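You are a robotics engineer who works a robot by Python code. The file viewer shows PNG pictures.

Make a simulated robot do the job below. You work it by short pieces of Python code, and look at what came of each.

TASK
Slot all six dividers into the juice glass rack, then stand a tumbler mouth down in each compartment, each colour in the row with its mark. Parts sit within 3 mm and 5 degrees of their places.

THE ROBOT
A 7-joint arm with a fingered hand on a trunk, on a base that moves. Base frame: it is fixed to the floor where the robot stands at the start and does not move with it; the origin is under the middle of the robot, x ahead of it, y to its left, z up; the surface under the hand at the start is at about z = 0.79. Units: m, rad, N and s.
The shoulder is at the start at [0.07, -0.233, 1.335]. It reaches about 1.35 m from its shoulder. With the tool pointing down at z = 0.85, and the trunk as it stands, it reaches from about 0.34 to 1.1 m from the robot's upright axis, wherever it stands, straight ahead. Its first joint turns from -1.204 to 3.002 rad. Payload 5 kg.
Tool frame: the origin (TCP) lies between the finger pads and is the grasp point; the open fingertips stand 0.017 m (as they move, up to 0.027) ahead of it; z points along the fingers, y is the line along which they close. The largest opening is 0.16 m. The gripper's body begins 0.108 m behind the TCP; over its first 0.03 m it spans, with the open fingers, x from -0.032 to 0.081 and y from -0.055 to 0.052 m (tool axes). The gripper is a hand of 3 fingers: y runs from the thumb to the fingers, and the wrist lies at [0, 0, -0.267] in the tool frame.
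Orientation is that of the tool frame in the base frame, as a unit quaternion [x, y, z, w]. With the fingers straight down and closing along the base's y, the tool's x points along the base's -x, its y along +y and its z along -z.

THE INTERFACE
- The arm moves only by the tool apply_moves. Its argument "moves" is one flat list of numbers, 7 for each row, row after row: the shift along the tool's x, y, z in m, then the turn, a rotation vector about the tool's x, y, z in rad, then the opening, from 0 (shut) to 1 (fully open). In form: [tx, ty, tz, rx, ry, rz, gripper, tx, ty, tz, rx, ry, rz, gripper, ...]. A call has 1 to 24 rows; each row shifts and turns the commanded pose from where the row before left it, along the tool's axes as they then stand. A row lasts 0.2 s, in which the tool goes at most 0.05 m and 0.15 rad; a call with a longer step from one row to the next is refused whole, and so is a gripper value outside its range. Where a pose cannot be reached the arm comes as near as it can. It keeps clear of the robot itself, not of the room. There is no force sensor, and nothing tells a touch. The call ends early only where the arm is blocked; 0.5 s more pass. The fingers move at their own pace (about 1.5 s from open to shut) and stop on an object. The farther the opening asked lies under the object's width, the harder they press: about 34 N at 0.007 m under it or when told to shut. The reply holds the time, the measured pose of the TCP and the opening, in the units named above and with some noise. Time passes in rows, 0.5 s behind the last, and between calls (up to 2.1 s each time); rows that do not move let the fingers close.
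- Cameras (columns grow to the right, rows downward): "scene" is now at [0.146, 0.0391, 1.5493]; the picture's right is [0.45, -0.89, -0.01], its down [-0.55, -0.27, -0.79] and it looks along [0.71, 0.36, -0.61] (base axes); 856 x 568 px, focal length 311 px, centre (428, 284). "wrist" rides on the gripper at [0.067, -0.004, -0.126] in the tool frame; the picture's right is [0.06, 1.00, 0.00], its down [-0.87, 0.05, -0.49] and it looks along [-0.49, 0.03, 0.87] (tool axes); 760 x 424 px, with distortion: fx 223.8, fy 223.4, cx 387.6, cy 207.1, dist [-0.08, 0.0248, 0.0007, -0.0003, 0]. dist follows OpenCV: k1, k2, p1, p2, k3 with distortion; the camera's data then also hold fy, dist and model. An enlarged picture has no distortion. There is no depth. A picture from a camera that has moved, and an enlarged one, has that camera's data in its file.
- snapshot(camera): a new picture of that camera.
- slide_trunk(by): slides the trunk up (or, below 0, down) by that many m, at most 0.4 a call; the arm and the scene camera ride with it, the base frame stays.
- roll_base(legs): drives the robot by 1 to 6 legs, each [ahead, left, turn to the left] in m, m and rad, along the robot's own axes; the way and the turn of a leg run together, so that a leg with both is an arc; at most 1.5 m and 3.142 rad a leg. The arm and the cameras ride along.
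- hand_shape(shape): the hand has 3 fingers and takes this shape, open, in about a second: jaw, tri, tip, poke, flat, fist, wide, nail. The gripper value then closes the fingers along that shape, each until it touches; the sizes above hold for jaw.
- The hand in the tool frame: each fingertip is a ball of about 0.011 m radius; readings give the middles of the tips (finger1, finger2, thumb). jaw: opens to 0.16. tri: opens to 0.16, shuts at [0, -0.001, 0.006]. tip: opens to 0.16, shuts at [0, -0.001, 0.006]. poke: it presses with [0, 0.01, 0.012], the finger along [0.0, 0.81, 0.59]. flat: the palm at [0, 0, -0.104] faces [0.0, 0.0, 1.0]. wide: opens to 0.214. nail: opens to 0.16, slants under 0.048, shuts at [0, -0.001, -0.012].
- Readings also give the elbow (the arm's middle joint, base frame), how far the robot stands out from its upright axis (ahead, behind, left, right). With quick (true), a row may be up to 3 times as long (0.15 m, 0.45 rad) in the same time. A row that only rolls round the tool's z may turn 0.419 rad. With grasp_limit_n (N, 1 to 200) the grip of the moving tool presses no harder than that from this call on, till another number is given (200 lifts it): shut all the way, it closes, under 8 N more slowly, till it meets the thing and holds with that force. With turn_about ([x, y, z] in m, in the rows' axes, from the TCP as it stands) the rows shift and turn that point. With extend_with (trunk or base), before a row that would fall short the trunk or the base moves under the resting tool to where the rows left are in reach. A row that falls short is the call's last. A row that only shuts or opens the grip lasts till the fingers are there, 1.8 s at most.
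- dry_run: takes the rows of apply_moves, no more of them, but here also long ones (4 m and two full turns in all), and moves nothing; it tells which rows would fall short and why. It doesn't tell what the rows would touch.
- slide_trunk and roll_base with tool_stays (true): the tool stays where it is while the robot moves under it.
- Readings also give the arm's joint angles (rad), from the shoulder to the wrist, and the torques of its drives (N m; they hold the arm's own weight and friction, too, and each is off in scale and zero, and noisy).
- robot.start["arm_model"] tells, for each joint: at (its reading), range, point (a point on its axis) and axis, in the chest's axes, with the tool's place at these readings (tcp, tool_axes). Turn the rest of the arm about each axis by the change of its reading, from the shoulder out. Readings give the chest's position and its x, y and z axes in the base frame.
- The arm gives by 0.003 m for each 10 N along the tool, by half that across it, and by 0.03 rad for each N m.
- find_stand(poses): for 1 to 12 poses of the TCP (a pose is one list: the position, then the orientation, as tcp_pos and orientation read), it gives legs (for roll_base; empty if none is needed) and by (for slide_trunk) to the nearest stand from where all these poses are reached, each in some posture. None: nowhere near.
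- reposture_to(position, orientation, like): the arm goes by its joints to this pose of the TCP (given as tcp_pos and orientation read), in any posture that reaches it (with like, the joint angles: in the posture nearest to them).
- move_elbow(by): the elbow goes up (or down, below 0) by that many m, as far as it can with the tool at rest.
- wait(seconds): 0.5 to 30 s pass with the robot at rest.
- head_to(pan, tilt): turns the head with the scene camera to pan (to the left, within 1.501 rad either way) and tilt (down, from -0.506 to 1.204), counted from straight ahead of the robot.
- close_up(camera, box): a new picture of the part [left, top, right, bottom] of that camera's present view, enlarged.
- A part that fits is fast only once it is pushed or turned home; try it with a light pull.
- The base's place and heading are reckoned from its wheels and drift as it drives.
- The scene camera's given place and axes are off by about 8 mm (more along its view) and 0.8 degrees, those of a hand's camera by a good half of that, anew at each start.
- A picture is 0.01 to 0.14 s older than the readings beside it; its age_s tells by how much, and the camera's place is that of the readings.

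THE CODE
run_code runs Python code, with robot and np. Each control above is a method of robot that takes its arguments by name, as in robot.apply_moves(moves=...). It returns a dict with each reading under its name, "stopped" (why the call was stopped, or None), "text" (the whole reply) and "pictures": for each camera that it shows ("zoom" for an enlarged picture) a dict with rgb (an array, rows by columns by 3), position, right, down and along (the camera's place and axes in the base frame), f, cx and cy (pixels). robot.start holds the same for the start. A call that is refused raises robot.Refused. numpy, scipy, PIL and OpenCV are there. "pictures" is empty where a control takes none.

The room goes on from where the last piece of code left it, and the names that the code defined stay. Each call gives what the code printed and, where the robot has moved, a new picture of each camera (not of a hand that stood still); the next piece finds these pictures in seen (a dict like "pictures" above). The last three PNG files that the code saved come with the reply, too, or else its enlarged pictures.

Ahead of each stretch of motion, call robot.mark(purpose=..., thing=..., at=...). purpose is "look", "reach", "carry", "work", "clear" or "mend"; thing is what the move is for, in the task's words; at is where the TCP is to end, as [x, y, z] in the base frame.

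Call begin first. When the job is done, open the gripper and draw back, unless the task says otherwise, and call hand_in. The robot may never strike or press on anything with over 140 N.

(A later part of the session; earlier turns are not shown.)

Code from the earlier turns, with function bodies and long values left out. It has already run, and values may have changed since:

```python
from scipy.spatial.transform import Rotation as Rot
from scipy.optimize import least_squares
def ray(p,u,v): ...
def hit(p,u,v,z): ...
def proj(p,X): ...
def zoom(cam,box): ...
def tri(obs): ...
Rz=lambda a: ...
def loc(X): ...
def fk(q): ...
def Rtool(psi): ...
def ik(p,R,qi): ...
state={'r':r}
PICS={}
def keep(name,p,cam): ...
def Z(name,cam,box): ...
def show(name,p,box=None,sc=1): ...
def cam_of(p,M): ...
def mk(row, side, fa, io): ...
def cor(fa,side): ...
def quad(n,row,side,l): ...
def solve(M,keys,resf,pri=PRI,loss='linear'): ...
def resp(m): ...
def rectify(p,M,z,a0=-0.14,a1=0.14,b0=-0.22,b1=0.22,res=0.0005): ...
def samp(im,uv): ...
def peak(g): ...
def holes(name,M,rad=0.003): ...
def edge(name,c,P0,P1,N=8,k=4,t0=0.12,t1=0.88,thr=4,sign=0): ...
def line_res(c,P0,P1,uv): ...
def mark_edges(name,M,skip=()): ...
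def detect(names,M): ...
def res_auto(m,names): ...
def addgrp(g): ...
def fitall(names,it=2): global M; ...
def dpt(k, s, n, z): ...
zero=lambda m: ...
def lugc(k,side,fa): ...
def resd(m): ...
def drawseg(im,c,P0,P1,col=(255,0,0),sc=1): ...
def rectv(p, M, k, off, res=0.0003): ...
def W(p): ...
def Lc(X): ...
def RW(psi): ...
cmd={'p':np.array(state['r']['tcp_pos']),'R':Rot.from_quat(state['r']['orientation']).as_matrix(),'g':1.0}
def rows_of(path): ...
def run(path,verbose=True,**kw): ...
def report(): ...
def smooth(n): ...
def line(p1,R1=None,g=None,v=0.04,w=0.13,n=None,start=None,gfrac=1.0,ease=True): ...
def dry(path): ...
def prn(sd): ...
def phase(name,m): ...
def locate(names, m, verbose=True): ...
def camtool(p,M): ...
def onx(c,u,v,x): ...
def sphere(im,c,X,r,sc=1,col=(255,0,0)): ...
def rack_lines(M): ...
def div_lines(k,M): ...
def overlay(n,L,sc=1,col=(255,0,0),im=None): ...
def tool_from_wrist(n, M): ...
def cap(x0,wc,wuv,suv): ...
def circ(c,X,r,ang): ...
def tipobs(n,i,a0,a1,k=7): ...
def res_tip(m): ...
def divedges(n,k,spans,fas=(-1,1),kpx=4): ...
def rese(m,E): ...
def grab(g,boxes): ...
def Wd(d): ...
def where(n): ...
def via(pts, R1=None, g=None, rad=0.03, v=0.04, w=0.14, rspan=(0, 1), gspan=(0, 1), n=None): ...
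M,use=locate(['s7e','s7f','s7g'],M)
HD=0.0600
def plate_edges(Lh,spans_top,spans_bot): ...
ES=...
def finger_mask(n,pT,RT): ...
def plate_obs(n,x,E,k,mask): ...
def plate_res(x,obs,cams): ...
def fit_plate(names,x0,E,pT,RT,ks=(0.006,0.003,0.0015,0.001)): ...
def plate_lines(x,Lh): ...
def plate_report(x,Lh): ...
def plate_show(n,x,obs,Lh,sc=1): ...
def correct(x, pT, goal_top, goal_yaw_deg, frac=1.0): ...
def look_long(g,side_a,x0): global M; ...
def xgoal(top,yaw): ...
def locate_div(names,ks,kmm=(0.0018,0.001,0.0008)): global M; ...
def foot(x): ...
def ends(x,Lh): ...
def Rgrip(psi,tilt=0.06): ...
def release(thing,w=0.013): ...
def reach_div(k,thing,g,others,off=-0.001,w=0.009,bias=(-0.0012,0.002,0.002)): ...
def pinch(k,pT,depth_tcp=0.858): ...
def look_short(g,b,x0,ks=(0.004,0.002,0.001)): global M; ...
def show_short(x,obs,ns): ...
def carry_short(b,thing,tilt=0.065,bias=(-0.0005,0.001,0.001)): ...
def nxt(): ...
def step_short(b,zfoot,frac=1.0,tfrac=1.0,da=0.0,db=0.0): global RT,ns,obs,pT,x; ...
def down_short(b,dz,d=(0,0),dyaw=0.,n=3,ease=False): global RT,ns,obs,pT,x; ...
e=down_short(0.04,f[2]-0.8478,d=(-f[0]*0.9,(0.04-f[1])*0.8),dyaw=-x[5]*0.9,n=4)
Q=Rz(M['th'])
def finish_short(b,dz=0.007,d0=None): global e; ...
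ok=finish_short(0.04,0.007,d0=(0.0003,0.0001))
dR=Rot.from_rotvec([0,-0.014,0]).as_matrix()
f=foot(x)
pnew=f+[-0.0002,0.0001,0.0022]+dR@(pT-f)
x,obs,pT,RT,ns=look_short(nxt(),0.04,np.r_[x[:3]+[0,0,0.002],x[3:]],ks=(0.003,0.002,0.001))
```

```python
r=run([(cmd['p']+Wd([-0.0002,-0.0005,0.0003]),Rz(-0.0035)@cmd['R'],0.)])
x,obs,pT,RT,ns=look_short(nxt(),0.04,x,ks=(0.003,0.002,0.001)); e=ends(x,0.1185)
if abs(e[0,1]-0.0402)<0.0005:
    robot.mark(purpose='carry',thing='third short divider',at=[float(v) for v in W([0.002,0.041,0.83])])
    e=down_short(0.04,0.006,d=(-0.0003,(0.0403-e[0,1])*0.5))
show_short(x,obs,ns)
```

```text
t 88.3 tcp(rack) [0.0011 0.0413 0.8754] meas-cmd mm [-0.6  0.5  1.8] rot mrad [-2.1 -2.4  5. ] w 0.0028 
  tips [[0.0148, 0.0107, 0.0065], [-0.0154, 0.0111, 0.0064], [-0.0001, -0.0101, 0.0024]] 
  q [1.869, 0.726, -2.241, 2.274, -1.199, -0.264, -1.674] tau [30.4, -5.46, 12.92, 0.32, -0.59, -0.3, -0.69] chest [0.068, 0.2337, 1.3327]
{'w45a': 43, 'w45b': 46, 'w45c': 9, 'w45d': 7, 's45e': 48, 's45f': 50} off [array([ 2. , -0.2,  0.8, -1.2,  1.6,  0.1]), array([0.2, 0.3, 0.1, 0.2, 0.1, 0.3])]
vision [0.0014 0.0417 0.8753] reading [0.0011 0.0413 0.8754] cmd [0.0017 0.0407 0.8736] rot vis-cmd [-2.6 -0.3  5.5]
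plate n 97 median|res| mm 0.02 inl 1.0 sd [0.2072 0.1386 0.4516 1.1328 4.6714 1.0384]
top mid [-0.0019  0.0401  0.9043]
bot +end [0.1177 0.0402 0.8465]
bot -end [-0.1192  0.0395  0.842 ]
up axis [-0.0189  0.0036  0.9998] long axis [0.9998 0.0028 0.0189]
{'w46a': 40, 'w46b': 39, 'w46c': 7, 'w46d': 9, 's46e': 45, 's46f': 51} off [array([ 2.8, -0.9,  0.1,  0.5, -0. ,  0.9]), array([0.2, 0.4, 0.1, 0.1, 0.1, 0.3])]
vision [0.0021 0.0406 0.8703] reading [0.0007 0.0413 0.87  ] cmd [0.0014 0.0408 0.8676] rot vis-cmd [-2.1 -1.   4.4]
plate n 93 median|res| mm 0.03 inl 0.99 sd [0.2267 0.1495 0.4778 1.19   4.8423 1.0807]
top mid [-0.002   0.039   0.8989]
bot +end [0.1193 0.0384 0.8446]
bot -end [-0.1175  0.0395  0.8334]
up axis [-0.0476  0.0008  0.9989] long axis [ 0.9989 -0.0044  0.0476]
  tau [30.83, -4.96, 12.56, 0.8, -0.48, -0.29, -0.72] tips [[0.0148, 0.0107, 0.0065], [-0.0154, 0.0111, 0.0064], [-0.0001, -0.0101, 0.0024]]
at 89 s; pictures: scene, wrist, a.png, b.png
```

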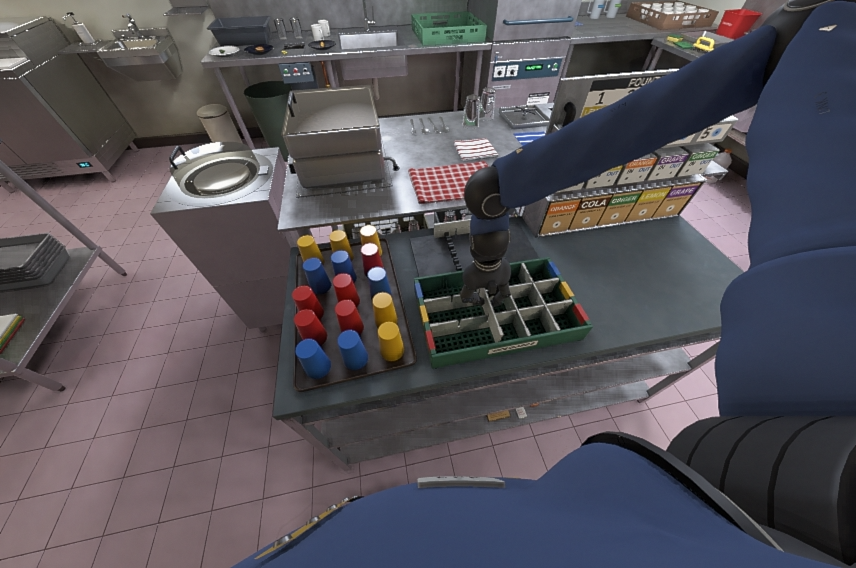

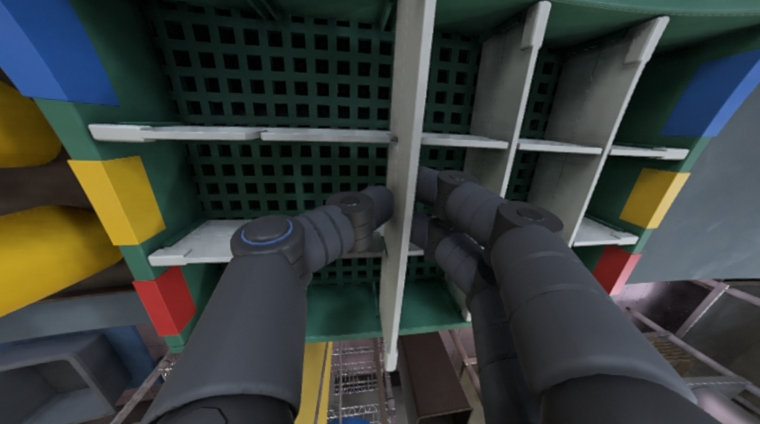

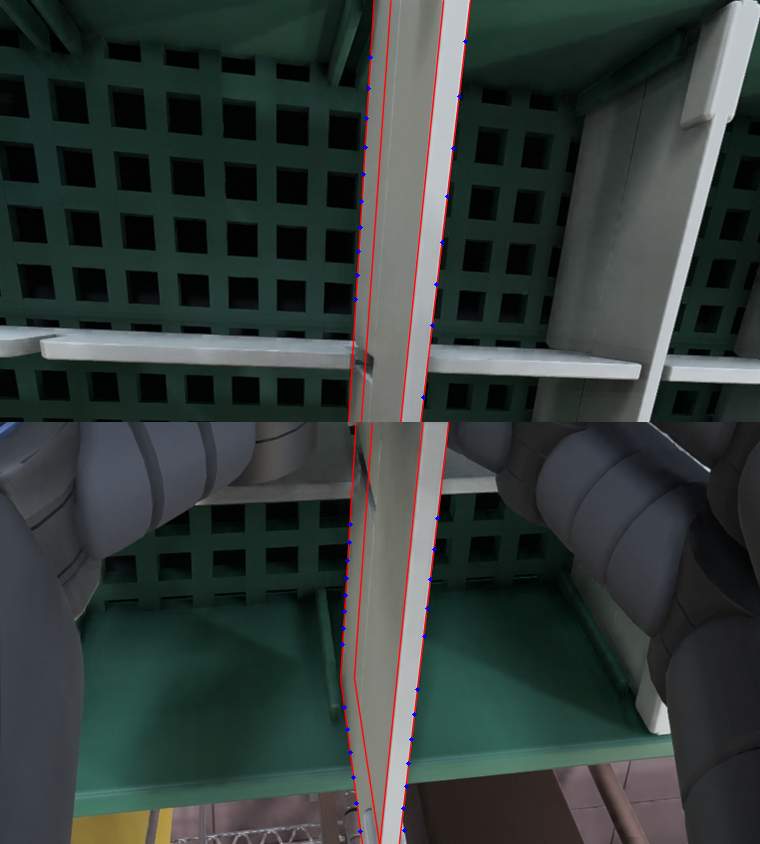

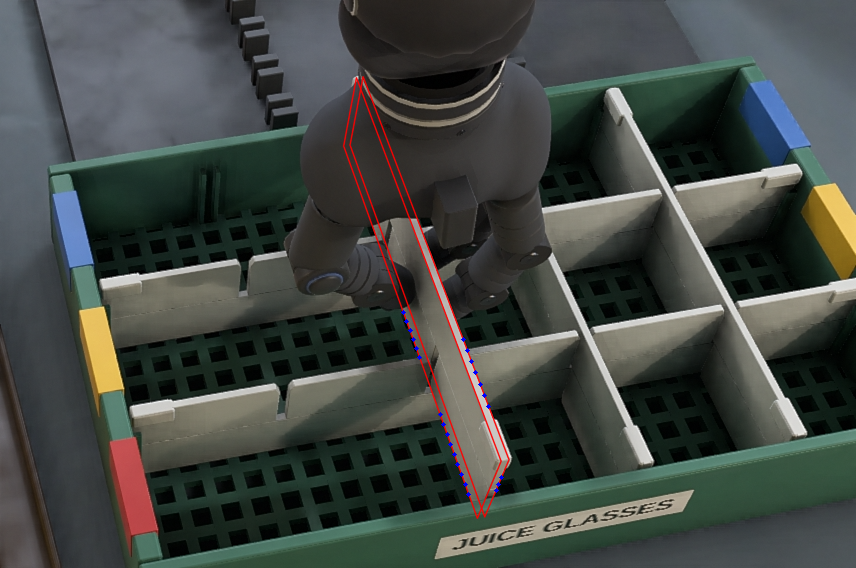

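```python
robot.mark(purpose='mend',thing='third short divider (slide the far foot into its guide)',at=[float(v) for v in cmd['p']+Wd([0,0.0014,0])])
r=run(line(cmd['p']+Wd([0,0.0014,0]),Rz(0.004)@cmd['R'],n=3,ease=False))
x,obs,pT,RT,ns=look_short(nxt(),0.04,np.r_[x[:3]+[0,0.001,0],0,-0.035,0],ks=(0.004,0.002,0.001)); show_short(x,obs,ns)
```

```text
t 90.1 tcp(rack) [0.0002 0.0424 0.8696] meas-cmd mm [-1.2  0.3  2. ] rot mrad [-3.9 -2.2 -1.1] w 0.0028 
  tips [[0.0148, 0.0107, 0.0065], [-0.0154, 0.0111, 0.0064], [-0.0001, -0.0101, 0.0024]] 
  q [1.859, 0.721, -2.241, 2.269, -1.196, -0.272, -1.672] tau [30.32, -5.95, 13.48, 0.55, -0.39, -0.08, -0.72] chest [0.0681, 0.2337, 1.3327]
{'w47a': 44, 'w47b': 43, 'w47c': 11, 'w47d': 9, 's47e': 46, 's47f': 48} off [array([ 3.2, -0.4,  0.3,  1. ,  0.3,  0.4]), array([ 0.2,  0.4, -0.1, -0. ,  0. ,  0.3])]
vision [0.0016 0.0428 0.8705] reading [0.0002 0.0424 0.8696] cmd [0.0014 0.0422 0.8676] rot vis-cmd [-2.  -0.9  0.6]
plate n 93 median|res| mm 0.04 inl 1.0 sd [0.2395 0.1578 0.5147 1.2082 5.3512 1.1481]
top mid [-0.0016  0.0419  0.8992]
bot +end [0.1184 0.0405 0.8425]
bot -end [-0.1185  0.0404  0.836 ]
up axis [-0.0273  0.0238  0.9993] long axis [0.9996 0.0005 0.0273]
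at 90 s; pictures: scene, wrist, a.png, b.png
```

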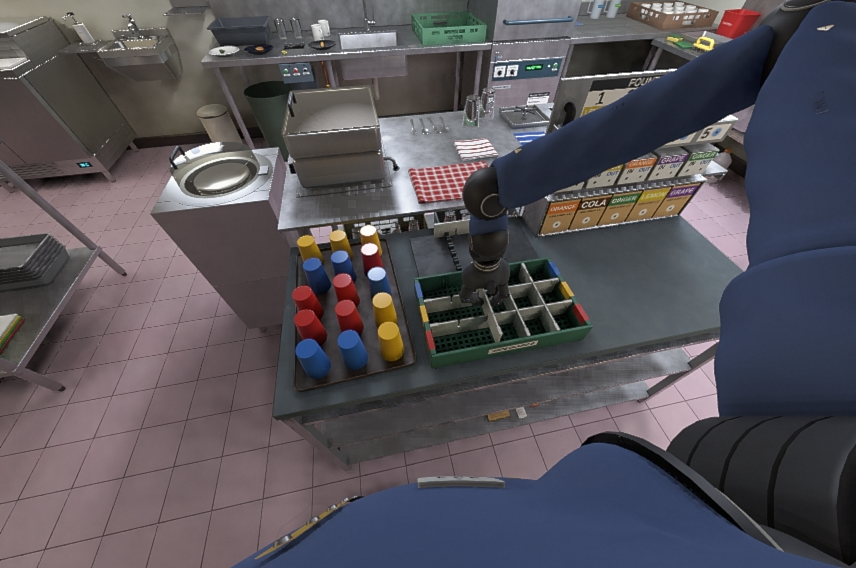

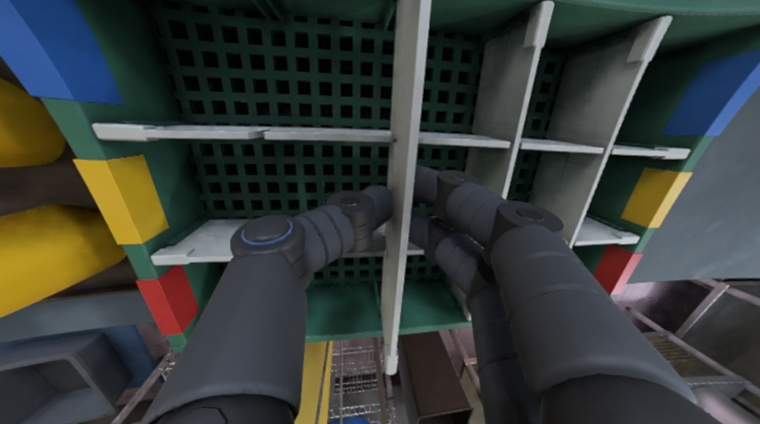

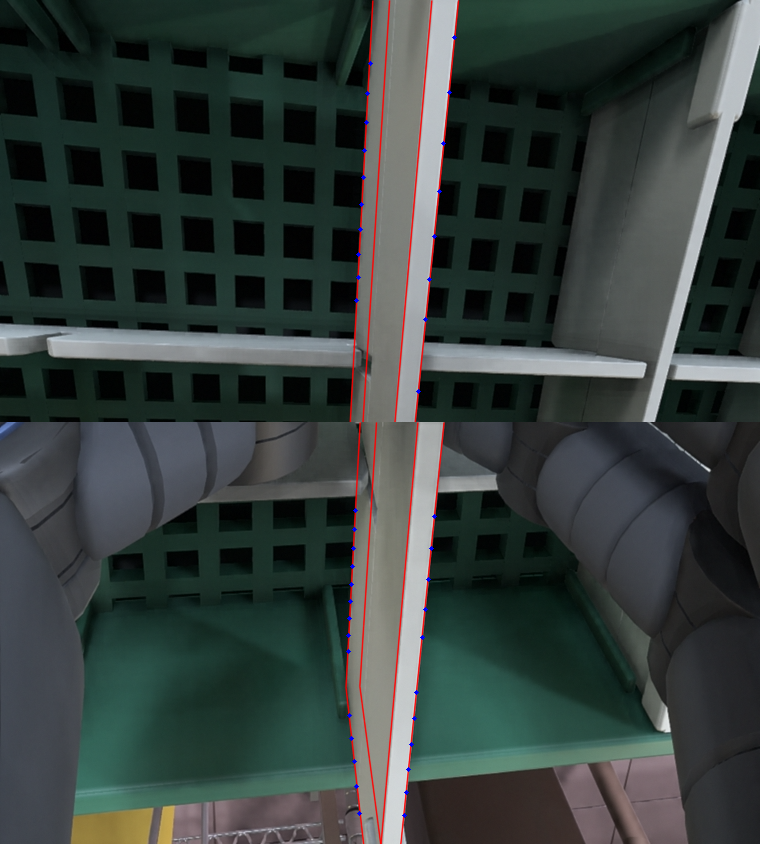

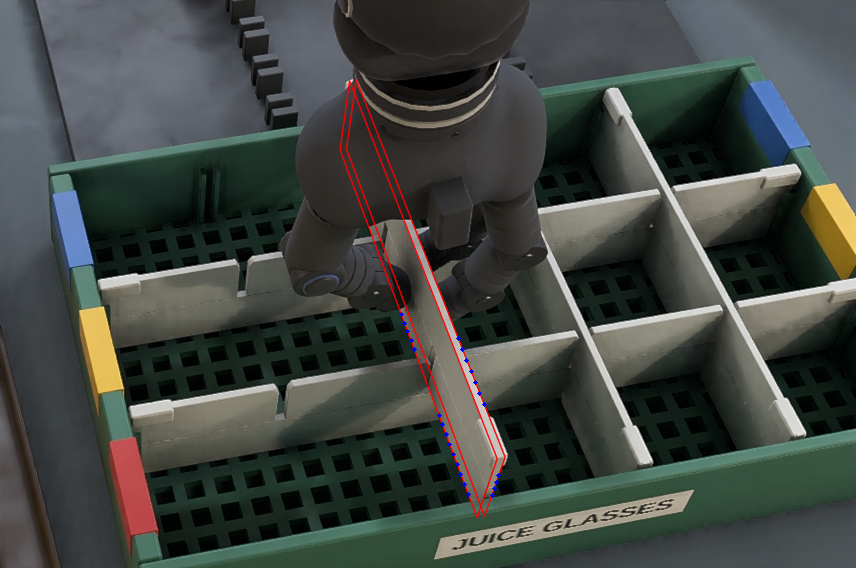

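```python
robot.mark(purpose='carry',thing='third short divider',at=[float(v) for v in W([0.002,0.041,0.83])])
dR=Rot.from_rotvec([0,0.024,0]).as_matrix(); f=foot(x); rel=x[2]-pT[2]
pnew=f+[0.0,-0.0007,-0.006]+dR@(pT-f)
path=line(cmd['p']+Q@(pnew-pT),Q@dR@Q.T@cmd['R'],n=2,ease=False); path+=line(path[-1][0]+[0,0,-0.010],start=path[-1],n=2,ease=False)
r=run(path)
x,obs,pT,RT,ns=look_short(nxt(),0.04,xgoal([0,0.04,x[2]-0.016],0),ks=(0.005,0.003,0.002,0.001)); e=ends(x,0.1185)
if e[:,2].max()<0.8275 and abs(x[4])<0.02:
    e=down_short(0.04,pT[2]+rel-0.8591+0.002,d=(-foot(x)[0]*0.5,(0.0402-x[1])*0.5),n=4,ease=True)
    print('top by hand',pT[2]+rel,'by fit',x[2])
show('a',PICS[ns[5]]); show('b',np.vstack([PICS[ns[0]]['rgb'],PICS[ns[3]]['rgb']]))
```

```text
t 91.2 tcp(rack) [0.0016 0.0428 0.8534] meas-cmd mm [-0.5  1.3  1.9] rot mrad [ 2.4 -0.9 -2.8] w 0.0028 
  tips [[0.0148, 0.0107, 0.0065], [-0.0154, 0.0111, 0.0064], [-0.0001, -0.0101, 0.0024]] 
  q [1.833, 0.723, -2.243, 2.241, -1.182, -0.264, -1.702] tau [32.19, -4.51, 12.58, 0.8, -0.6, -0.15, -0.69] chest [0.0683, 0.2338, 1.3327]
{'w48a': 27, 'w48b': 35, 'w48c': 8, 'w48d': 5, 's48e': 40, 's48f': 47} off [array([ 1.9, -0.6,  0.6,  0.4,  1.3, -2.2]), array([-0.2,  0.1,  0.1,  0.4, -0.2,  0.4])]
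vision [0.0025 0.0421 0.8544] reading [0.0016 0.0428 0.8534] cmd [0.0021 0.0415 0.8515] rot vis-cmd [2.9 0.5 0.3]
plate n 76 median|res| mm 0.03 inl 0.99 sd [0.2678 0.183  0.6217 1.3294 6.303  1.4369]
top mid [-0.0001  0.0406  0.8832]
bot +end [0.1184 0.0405 0.8232]
bot -end [-0.1186  0.0402  0.8232]
up axis [-0.0003  0.0044  1.    ] long axis [1.     0.001  0.0003]
{'w49a': 25, 'w49b': 27, 'w49c': 11, 'w49d': 0, 's49e': 41, 's49f': 47} off [array([ 3.1, -0.3,  0.1,  0.5, -0.3, -0.8]), array([-0.2, -0.6,  0.6,  1. , -0. ,  0.7])]
vision [0.0023 0.0424 0.8297] reading [0.0018 0.0428 0.8299] cmd [0.0022 0.0413 0.8254] rot vis-cmd [ 3.3 -1.9 -0.4]
plate n 43 median|res| mm 0.16 inl 0.7 sd [ 0.6542  0.405   1.2459 16.9676  5.709   4.7861]
top mid [-0.0259  0.0511  0.8947]
bot +end [0.1056 0.068  0.8863]
bot -end [-0.1106  0.0415  0.7928]
up axis [-0.3899 -0.0601  0.9189] long axis [0.9121 0.1118 0.3943]
  tau [30.27, -3.83, 12.12, 1.04, 0.27, 0.27, -0.77] tips [[0.0152, 0.0114, 0.006], [-0.0154, 0.0111, 0.0064], [-0.0001, -0.0101, 0.0024]]
top by hand 0.8584087636127282 by fit 0.8946726335552712
at 93 s; pictures: scene, wrist, a.png, b.png
```

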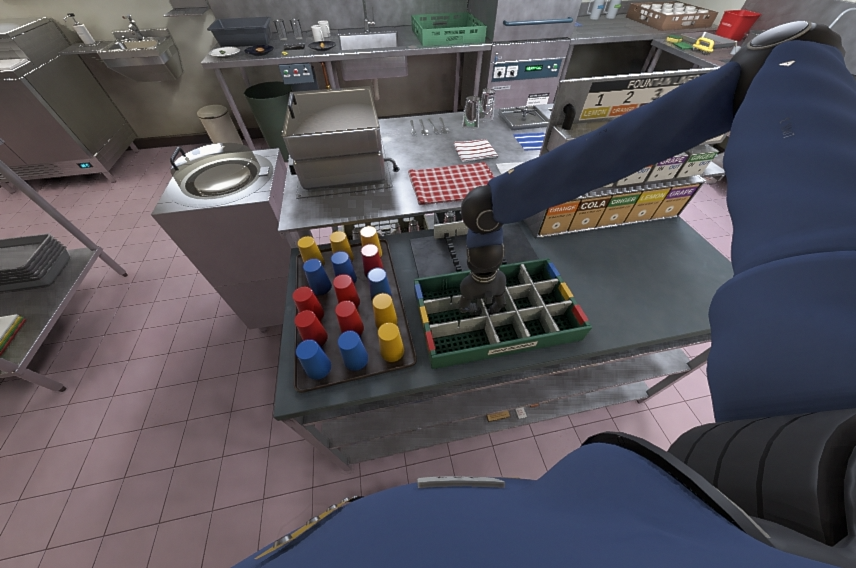

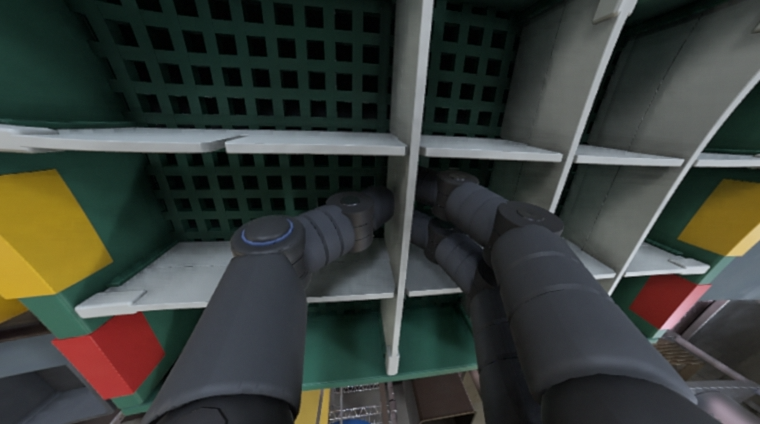

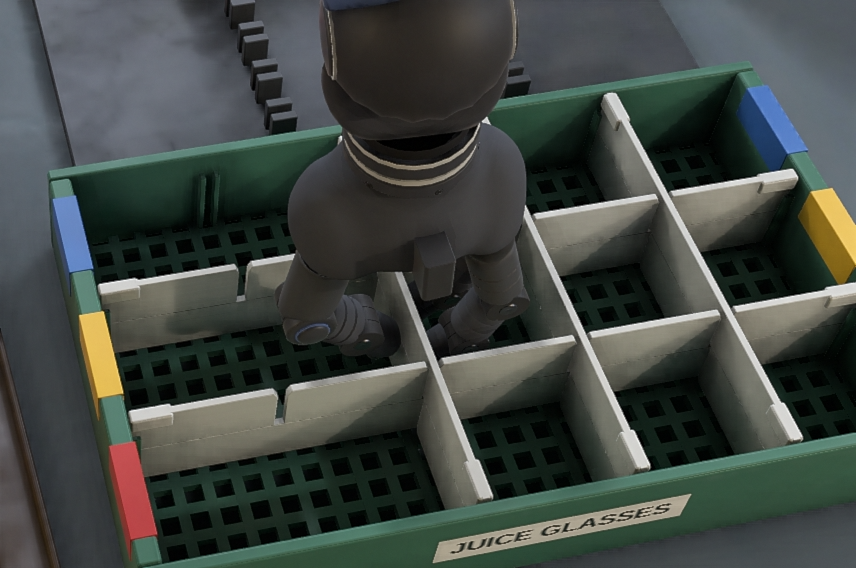

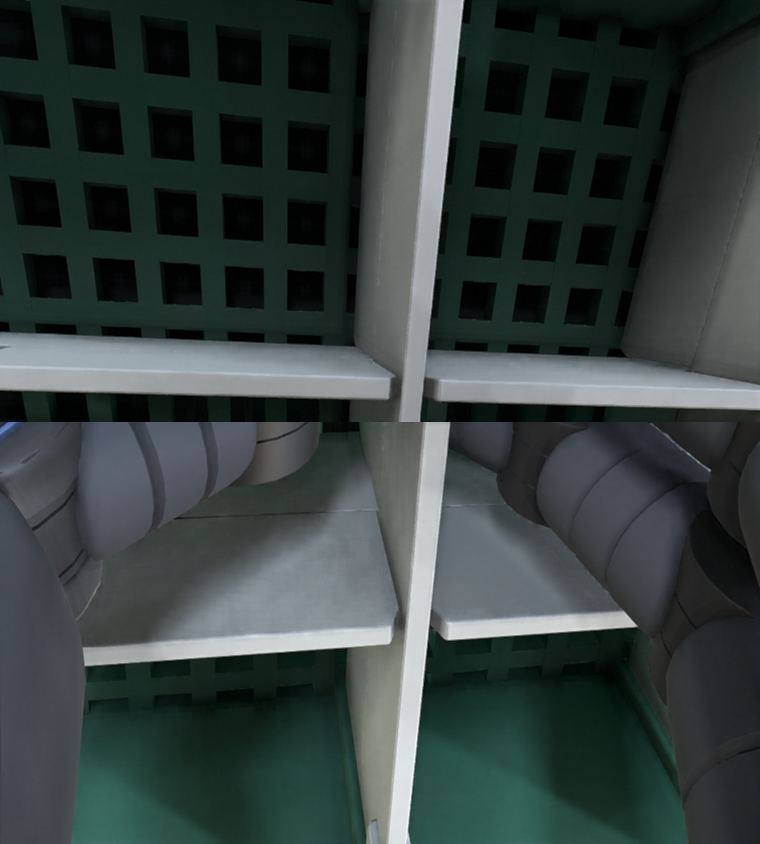

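```python
def reach_div(k,thing,g,others,off=-0.001,w=0.009,bias=(-0.0012,0.002,0.002),rise=0.0,zt_=0.8612):
    tg=W(np.array([M[k+'a']+off,M[k+'b'],zt_])-bias)
    robot.mark(purpose='reach',thing=thing,at=[float(v) for v in W([M[k+'a'],M[k+'b'],0.859])])
    c0=dict(cmd); path=[]
    if rise: path=line(cmd['p']+[0,0,rise],n=2,ease=False); cmd['p']=path[-1][0]
    p0=cmd['p'].copy(); top=0.925; pre=tg+[0,0,0.018]; g0=cmd['g']
    pa=via([np.r_[p0[:2],top],np.r_[tg[:2],top],pre],R1=Rgrip(-90),rad=[0.035,0.035],v=0.045,w=0.148,rspan=(0.06,0.94))
    path+=[(p,R,(g0 if i<len(pa)//2 else w/0.16)) for i,(p,R,_) in enumerate(pa)]
    path+=line(tg,start=path[-1],n=3); cmd.update(c0)
    run(path)
    ns=grab(g,[('wrist',[320,150,470,250]),('wrist',[250,250,560,400]),('wrist',[250,0,520,150])])
    locate_div(ns,others); pT,RT=where(ns[0])
    print('tips',[pT+RT@np.array(t) for t in state['r']['fingertips']],k,M[k+'a'],M[k+'b'])
    L=sum([div_lines(q,M) for q in others],[])
    show('a',np.vstack([overlay(n,L) for n in(ns[2],ns[0],ns[1])]))
    return pT,RT
release('third short divider')
pT,RT=reach_div('S4','fourth short divider',nxt(),['S4'],off=0.0005,w=0.012,bias=(0.0,0.002,0.002),rise=0.045,zt_=0.858)
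```

```text
t 98.4 tcp(rack) [ 0.3487 -0.0183  0.8559] meas-cmd mm [-0.5 -0.  -0.1] rot mrad [3.  1.1 2.6] w 0.0117 
  tips [[0.0156, 0.0161, 0.0072], [-0.0149, 0.0168, 0.007], [-0.0004, -0.0184, 0.0057]] 
  q [1.662, 0.525, -2.056, 1.15, -1.243, 0.279, -0.932] tau [42.86, -1.15, 14.12, -3.59, -0.3, 0.11, -0.74] chest [0.0704, 0.235, 1.3353]
gw50 49 med px 0.29 off [ 0.7177  0.0915  0.2449  0.2856 -0.1352  0.9854]
vision [ 0.3481 -0.0173  0.857 ] reading [ 0.3487 -0.0183  0.8559] cmd [ 0.3492 -0.0182  0.856 ] rot vis-cmd [3.8 1.2 5. ]
tips [array([ 0.3316, -0.033 ,  0.8507]), array([ 0.3308, -0.0025,  0.8511]), array([ 0.3661, -0.0168,  0.8502])] S4 0.3486732143752286 -0.016249190436315734
at 98 s; pictures: scene, wrist, a.png
```

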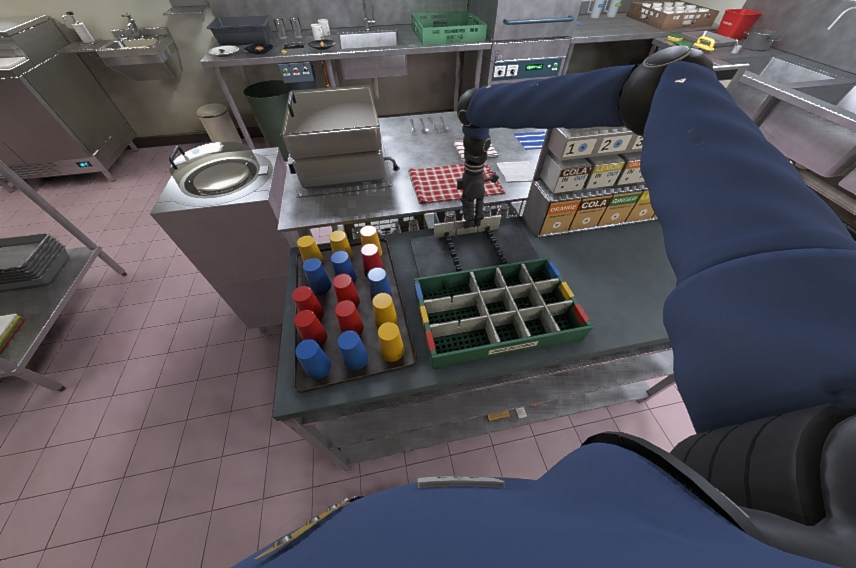

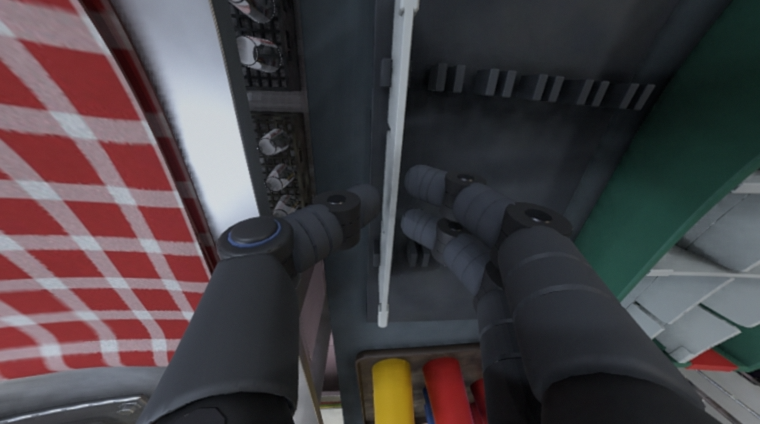

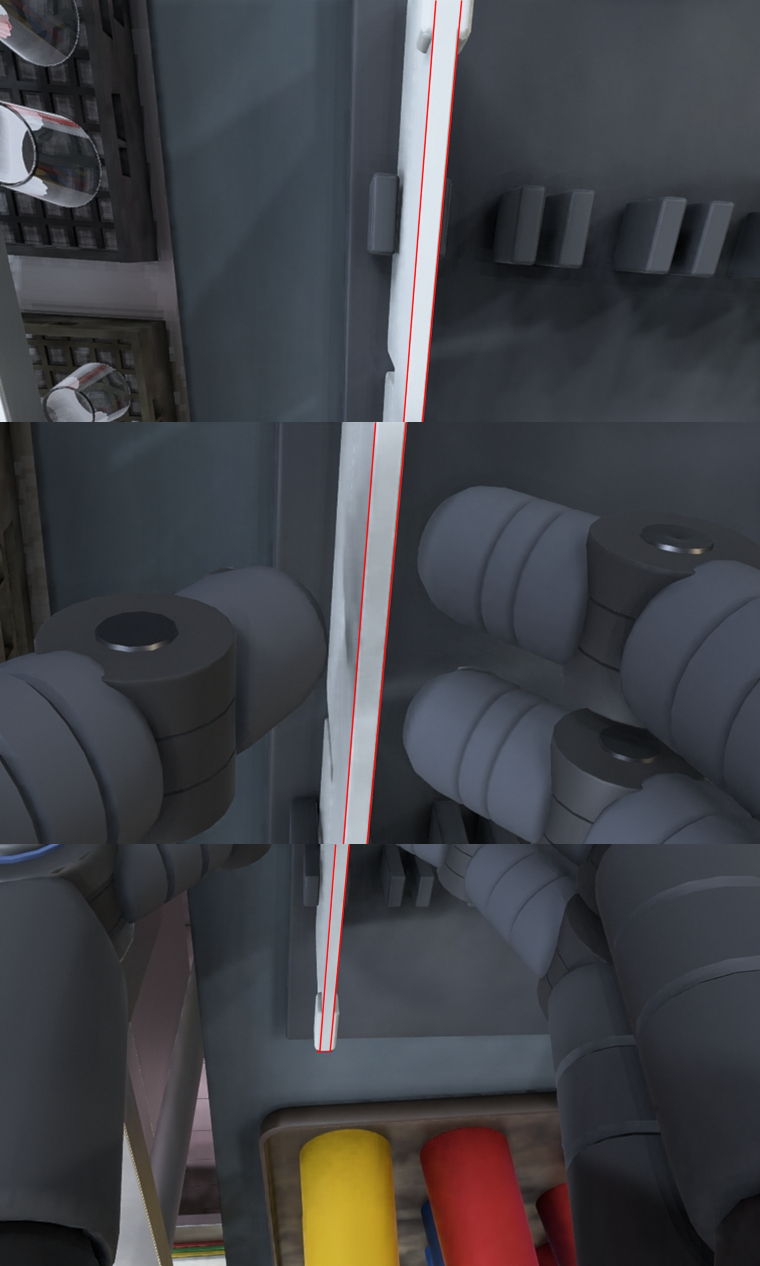

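```python
pinch('S4',pT,depth_tcp=0.857)
r=state['r']; assert r['gripper_width']<0.006 and r['fingertips'][0][1]>0.008
carry_short(0.12,'fourth short divider',tilt=0.098,bias=(-0.001,0.0,0.006))
x,obs,pT,RT,ns=look_short(nxt(),0.12,xgoal([0,0.12,0.925],0),ks=(0.005,0.003,0.002,0.001)); show_short(x,obs,ns)
```

```text
t 99.7 tcp(rack) [ 0.3488 -0.0155  0.8577] meas-cmd mm [-0.7  1.7  1.7] rot mrad [3.  1.1 2.6] w 0.0045 
  tips [[0.0148, 0.01, 0.0052], [-0.0145, 0.0093, 0.0051], [0.0002, -0.0102, 0.0024]] 
  q [1.662, 0.522, -2.054, 1.152, -1.243, 0.279, -0.93] tau [43.88, -0.34, 14.48, -3.13, -0.29, 0.3, -0.63] chest [0.0705, 0.2351, 1.3352]
19
t 103.9 tcp(rack) [-0.0011  0.1212  0.9217] meas-cmd mm [-2.1  1.2  1.2] rot mrad [ 1.2  3.8 -0.5] w 0.0036 
  tips [[0.0153, 0.0103, 0.0057], [-0.0145, 0.0093, 0.0051], [0.0005, -0.0118, 0.0029]] 
  q [1.899, 0.609, -2.14, 2.227, -1.215, -0.012, -1.602] tau [32.68, -4.41, 13.31, -0.97, -0.38, 0.16, -0.74] chest [0.0701, 0.2348, 1.336]
{'w51a': 38, 'w51b': 18, 'w51c': 25, 'w51d': 0, 's51e': 41, 's51f': 35} off [array([ 1.8, -1.5,  0.8,  4.4, -4.5,  0.6]), array([-0. , -0.3,  0.7,  0.8,  0.4,  0.8])]
vision [-0.0011  0.1203  0.9219] reading [-0.0011  0.1212  0.9217] cmd [0.001  0.12   0.9205] rot vis-cmd [5.7 1.2 1.2]
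plate n 111 median|res| mm 0.1 inl 0.95 sd [0.3007 0.1329 0.5972 1.4759 6.4354 0.9106]
top mid [-0.0011  0.1205  0.9217]
bot +end [0.1162 0.12   0.8594]
bot -end [-0.1208  0.1222  0.8641]
up axis [ 0.0196 -0.0098  0.9998] long axis [ 0.9998 -0.0093 -0.0197]
at 104 s; pictures: scene, wrist, a.png, b.png
```

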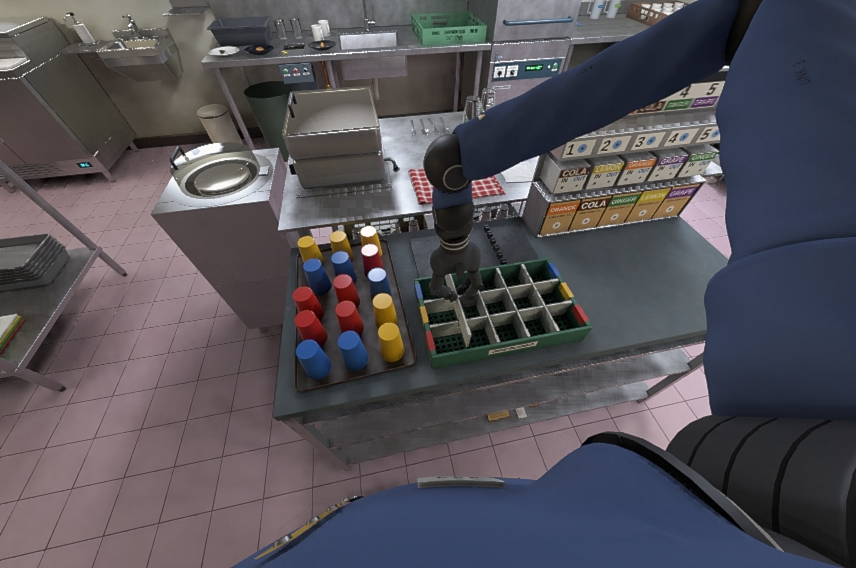

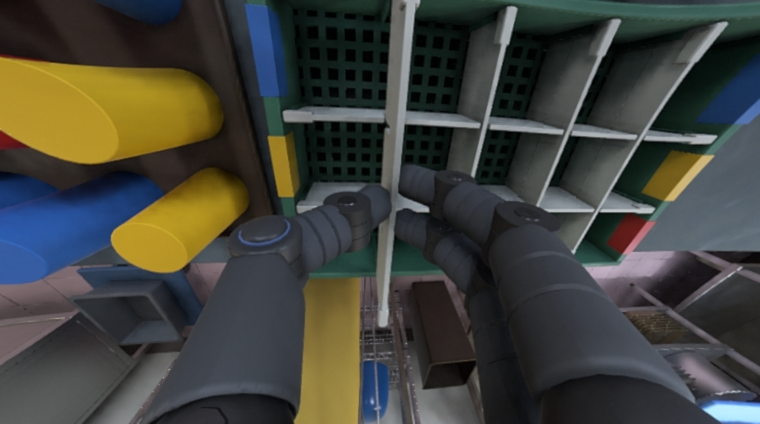

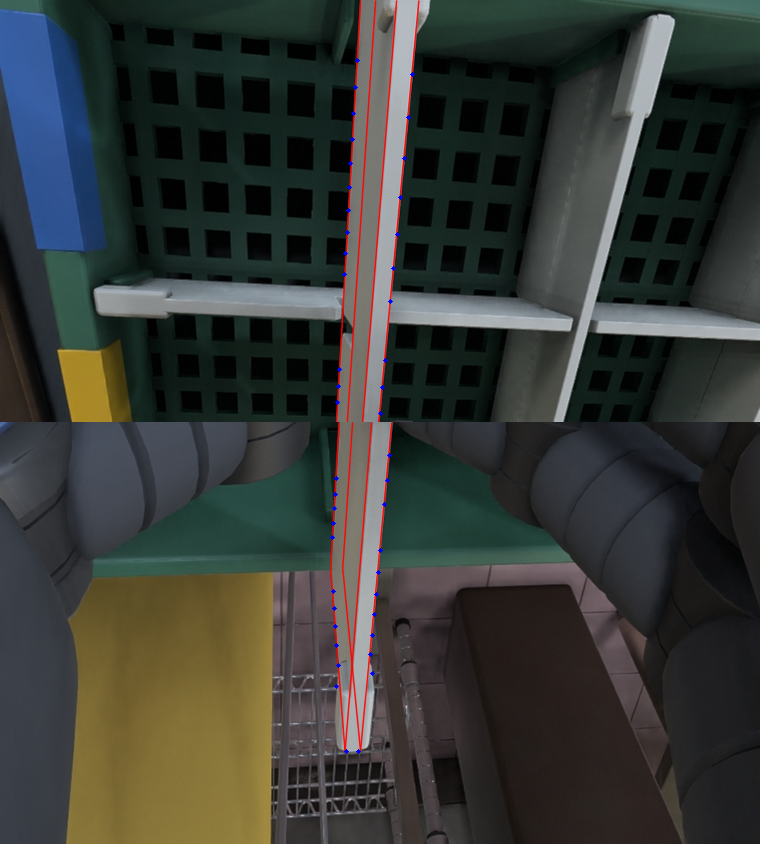

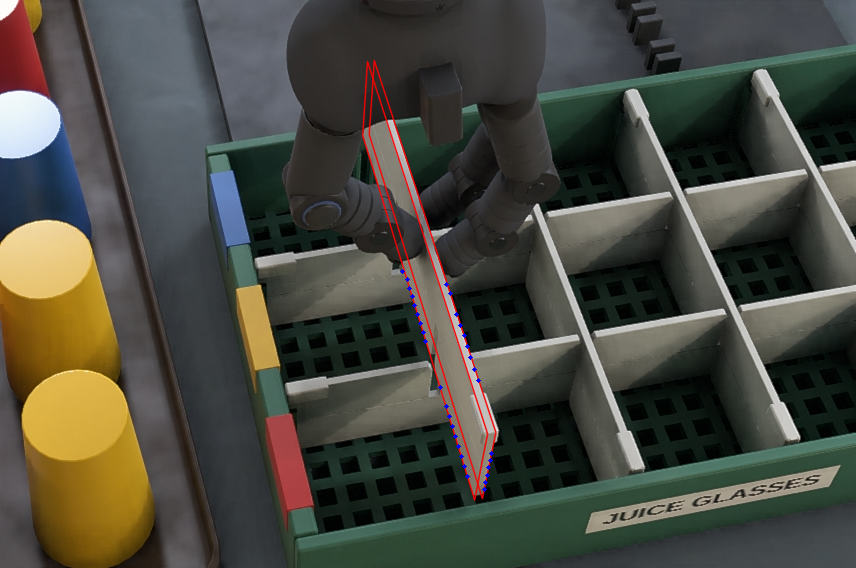

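```python
ZREL=[None]
def fit_plate(names,x0,E,pT,RT,ks=(0.006,0.003,0.0015,0.001)):
    masks={n:finger_mask(n,pT,RT) for n in names}; cams={n:cam_of(PICS[n],M) for n in names}; x=np.array(x0,float)
    ex=(lambda y:np.full(6,(y[2]-pT[2]-ZREL[0])/0.0012)) if ZREL[0] is not None else (lambda y:np.zeros(1))
    if ZREL[0] is not None: x[2]=pT[2]+ZREL[0]
    for k in ks:
        obs=sum([plate_obs(n,x,E,k,masks[n]) for n in names],[])
        s=least_squares(lambda y:np.r_[plate_res(y,obs,cams),(y-x0)/[.02,.02,.02,.2,.2,.2]*0.2,ex(y)],x,loss='cauchy',f_scale=max(0.25,k*150),x_scale=0.001); x=s.x
    e=plate_res(x,obs,cams); sd=np.sqrt(np.diag(np.linalg.pinv(s.jac.T@s.jac)))*0.25
    print('plate n',len(e),'median|res| mm',np.median(np.abs(e)).round(2),'inl',(np.abs(e)<0.5).mean().round(2),'sd',sd*1000)
    return x,obs
ZREL[0]=0.0018
x,obs=fit_plate([ns[0],ns[3],ns[4],ns[5]],xgoal([-0.002,0.12,0.9237],0),ES,pT,RT,ks=(0.003,0.002,0.001)); plate_report(x,0.1185); show_short(x,obs,ns)
```

```text
plate n 112 median|res| mm 0.13 inl 0.95 sd [0.2439 0.0696 0.1302 1.3577 2.4353 0.5486]
top mid [-0.0018  0.1209  0.9236]
bot +end [0.1167 0.1205 0.8635]
bot -end [-0.1203  0.1222  0.8637]
up axis [ 0.0005 -0.0079  1.    ] long axis [ 1.     -0.0072 -0.0005]
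at 104 s; pictures: a.png, b.png
```

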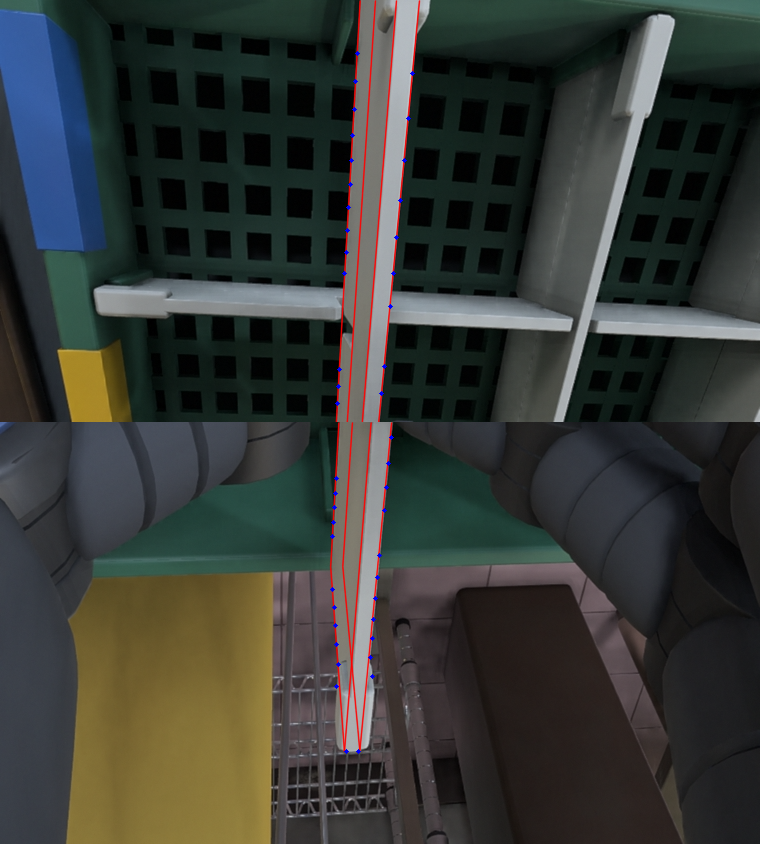

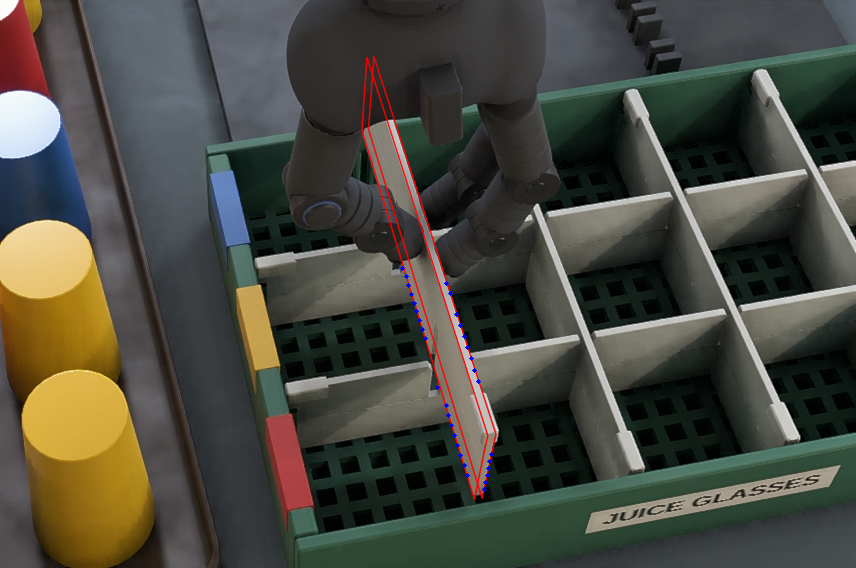

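```python
f=foot(x)
e=down_short(0.12,f[2]-0.851,d=(-f[0]*0.9,(0.1201-f[1])*0.9),dyaw=-x[5]*0.7,n=3)
f=foot(x)
if abs(f[0])<0.0016 and e[:,2].max()<0.855:
    e=down_short(0.12,f[2]-0.8468,d=(-f[0]*0.6,(0.1201-f[1])*0.8),dyaw=(-x[5]*0.6 if abs(x[5])>0.003 else 0.),n=2)
show_short(x,obs,ns)
```

```text
{'w52a': 49, 'w52b': 25, 'w52c': 20, 'w52d': 0, 's52e': 38, 's52f': 35} off [array([ 0.6, -0.2, -0.6,  4.9, -4.3,  0.8]), array([-0.4, -0.5,  0.7,  1.1, -0. ,  0.8])]
vision [0.0003 0.1194 0.912 ] reading [0.0004 0.1205 0.9108] cmd [0.0026 0.1189 0.9079] rot vis-cmd [ 6.3 -0.5 -4.7]
plate n 107 median|res| mm 0.12 inl 0.98 sd [0.2348 0.0678 0.1289 1.3361 2.3742 0.5315]
top mid [-0.0008  0.1199  0.9137]
bot +end [0.1195 0.1194 0.8574]
bot -end [-0.1174  0.1211  0.8501]
up axis [-0.0306 -0.0066  0.9995] long axis [ 0.9995 -0.007   0.0306]
  tau [33.01, -4.07, 13.95, -2.35, -0.2, -1.5, -0.84] tips [[0.0153, 0.0103, 0.0057], [-0.0152, 0.0095, 0.0059], [0.0005, -0.0118, 0.0029]]
at 105 s; pictures: scene, wrist, a.png, b.png
```

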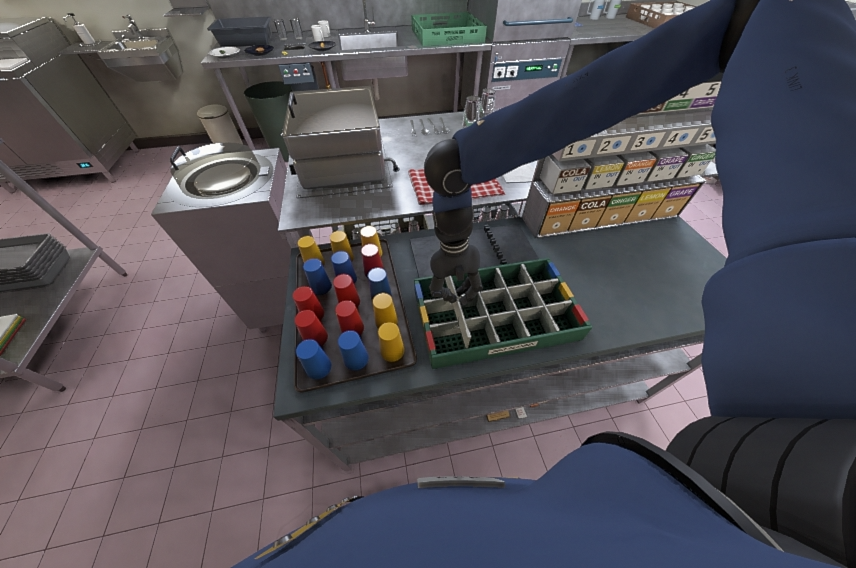

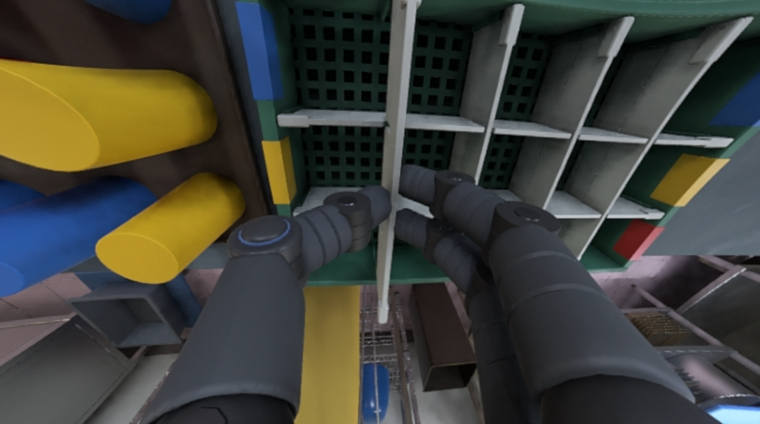

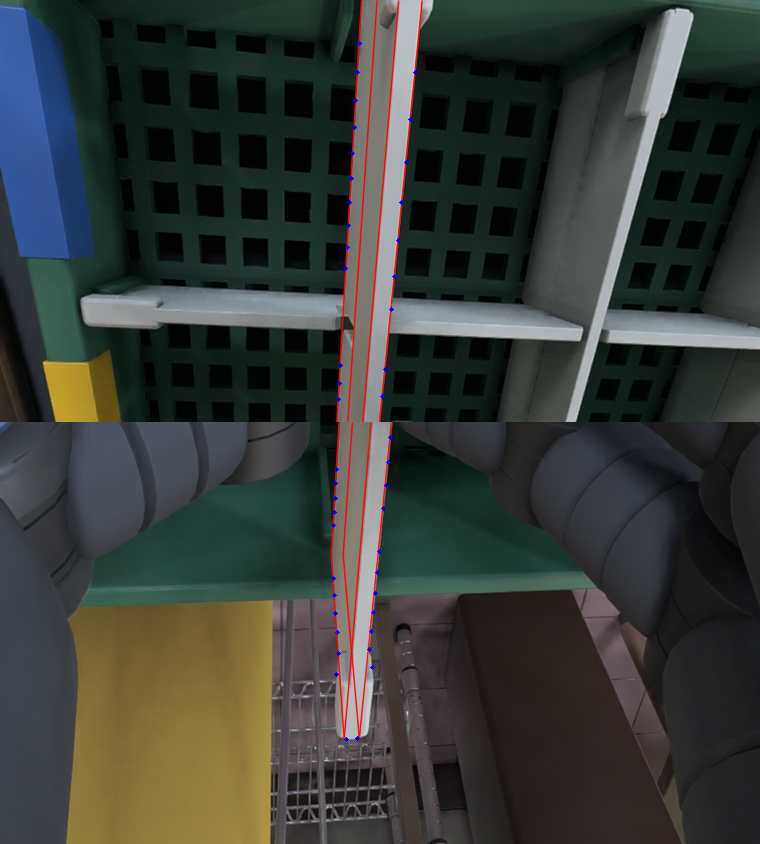

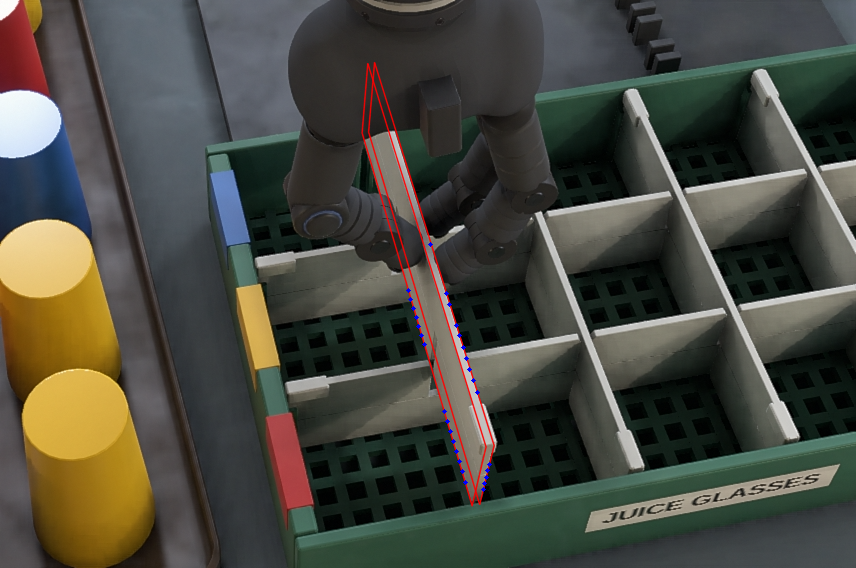

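```python
robot.mark(purpose='mend',thing='fourth short divider (far corner on the rim)',at=[float(v) for v in cmd['p']+Wd([-0.0017,0,0.003])])
r=run(line(cmd['p']+Wd([-0.0017,0,0.003]),n=2,ease=False))
x,obs,pT,RT,ns=look_short(nxt(),0.12,np.r_[x[:3],0,-0.015,-0.005],ks=(0.004,0.002,0.001)); show_short(x,obs,ns)
```

```text
t 106.1 tcp(rack) [0.0004 0.12   0.9136] meas-cmd mm [-0.6  1.1  2.7] rot mrad [3.  2.  4.4] w 0.0036 
  tips [[0.0153, 0.0103, 0.0057], [-0.0152, 0.0098, 0.005], [0.0005, -0.0118, 0.0029]] 
  q [1.885, 0.613, -2.143, 2.22, -1.21, -0.026, -1.618] tau [32.45, -4.43, 14.11, -0.23, -0.38, 0.01, -0.7] chest [0.0688, 0.235, 1.3358]
{'w53a': 47, 'w53b': 22, 'w53c': 25, 'w53d': 0, 's53e': 39, 's53f': 35} off [array([ 2. , -1.6,  1.9,  5.9, -2.8,  0.4]), array([-0.1, -0.1,  0.6,  0.7,  0.3,  0.6])]
vision [0.0002 0.119  0.914 ] reading [0.0004 0.12   0.9136] cmd [0.0009 0.1189 0.9109] rot vis-cmd [7.3 0.2 4.1]
plate n 114 median|res| mm 0.14 inl 0.98 sd [0.2322 0.0769 0.1349 1.4689 2.5995 0.5857]
top mid [-0.0006  0.1196  0.9157]
bot +end [0.118  0.1202 0.8559]
bot -end [-0.119   0.1202  0.8555]
up axis [-0.0019 -0.0097  1.    ] long axis [ 1.     -0.0001  0.0019]
at 106 s; pictures: scene, wrist, a.png, b.png
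```

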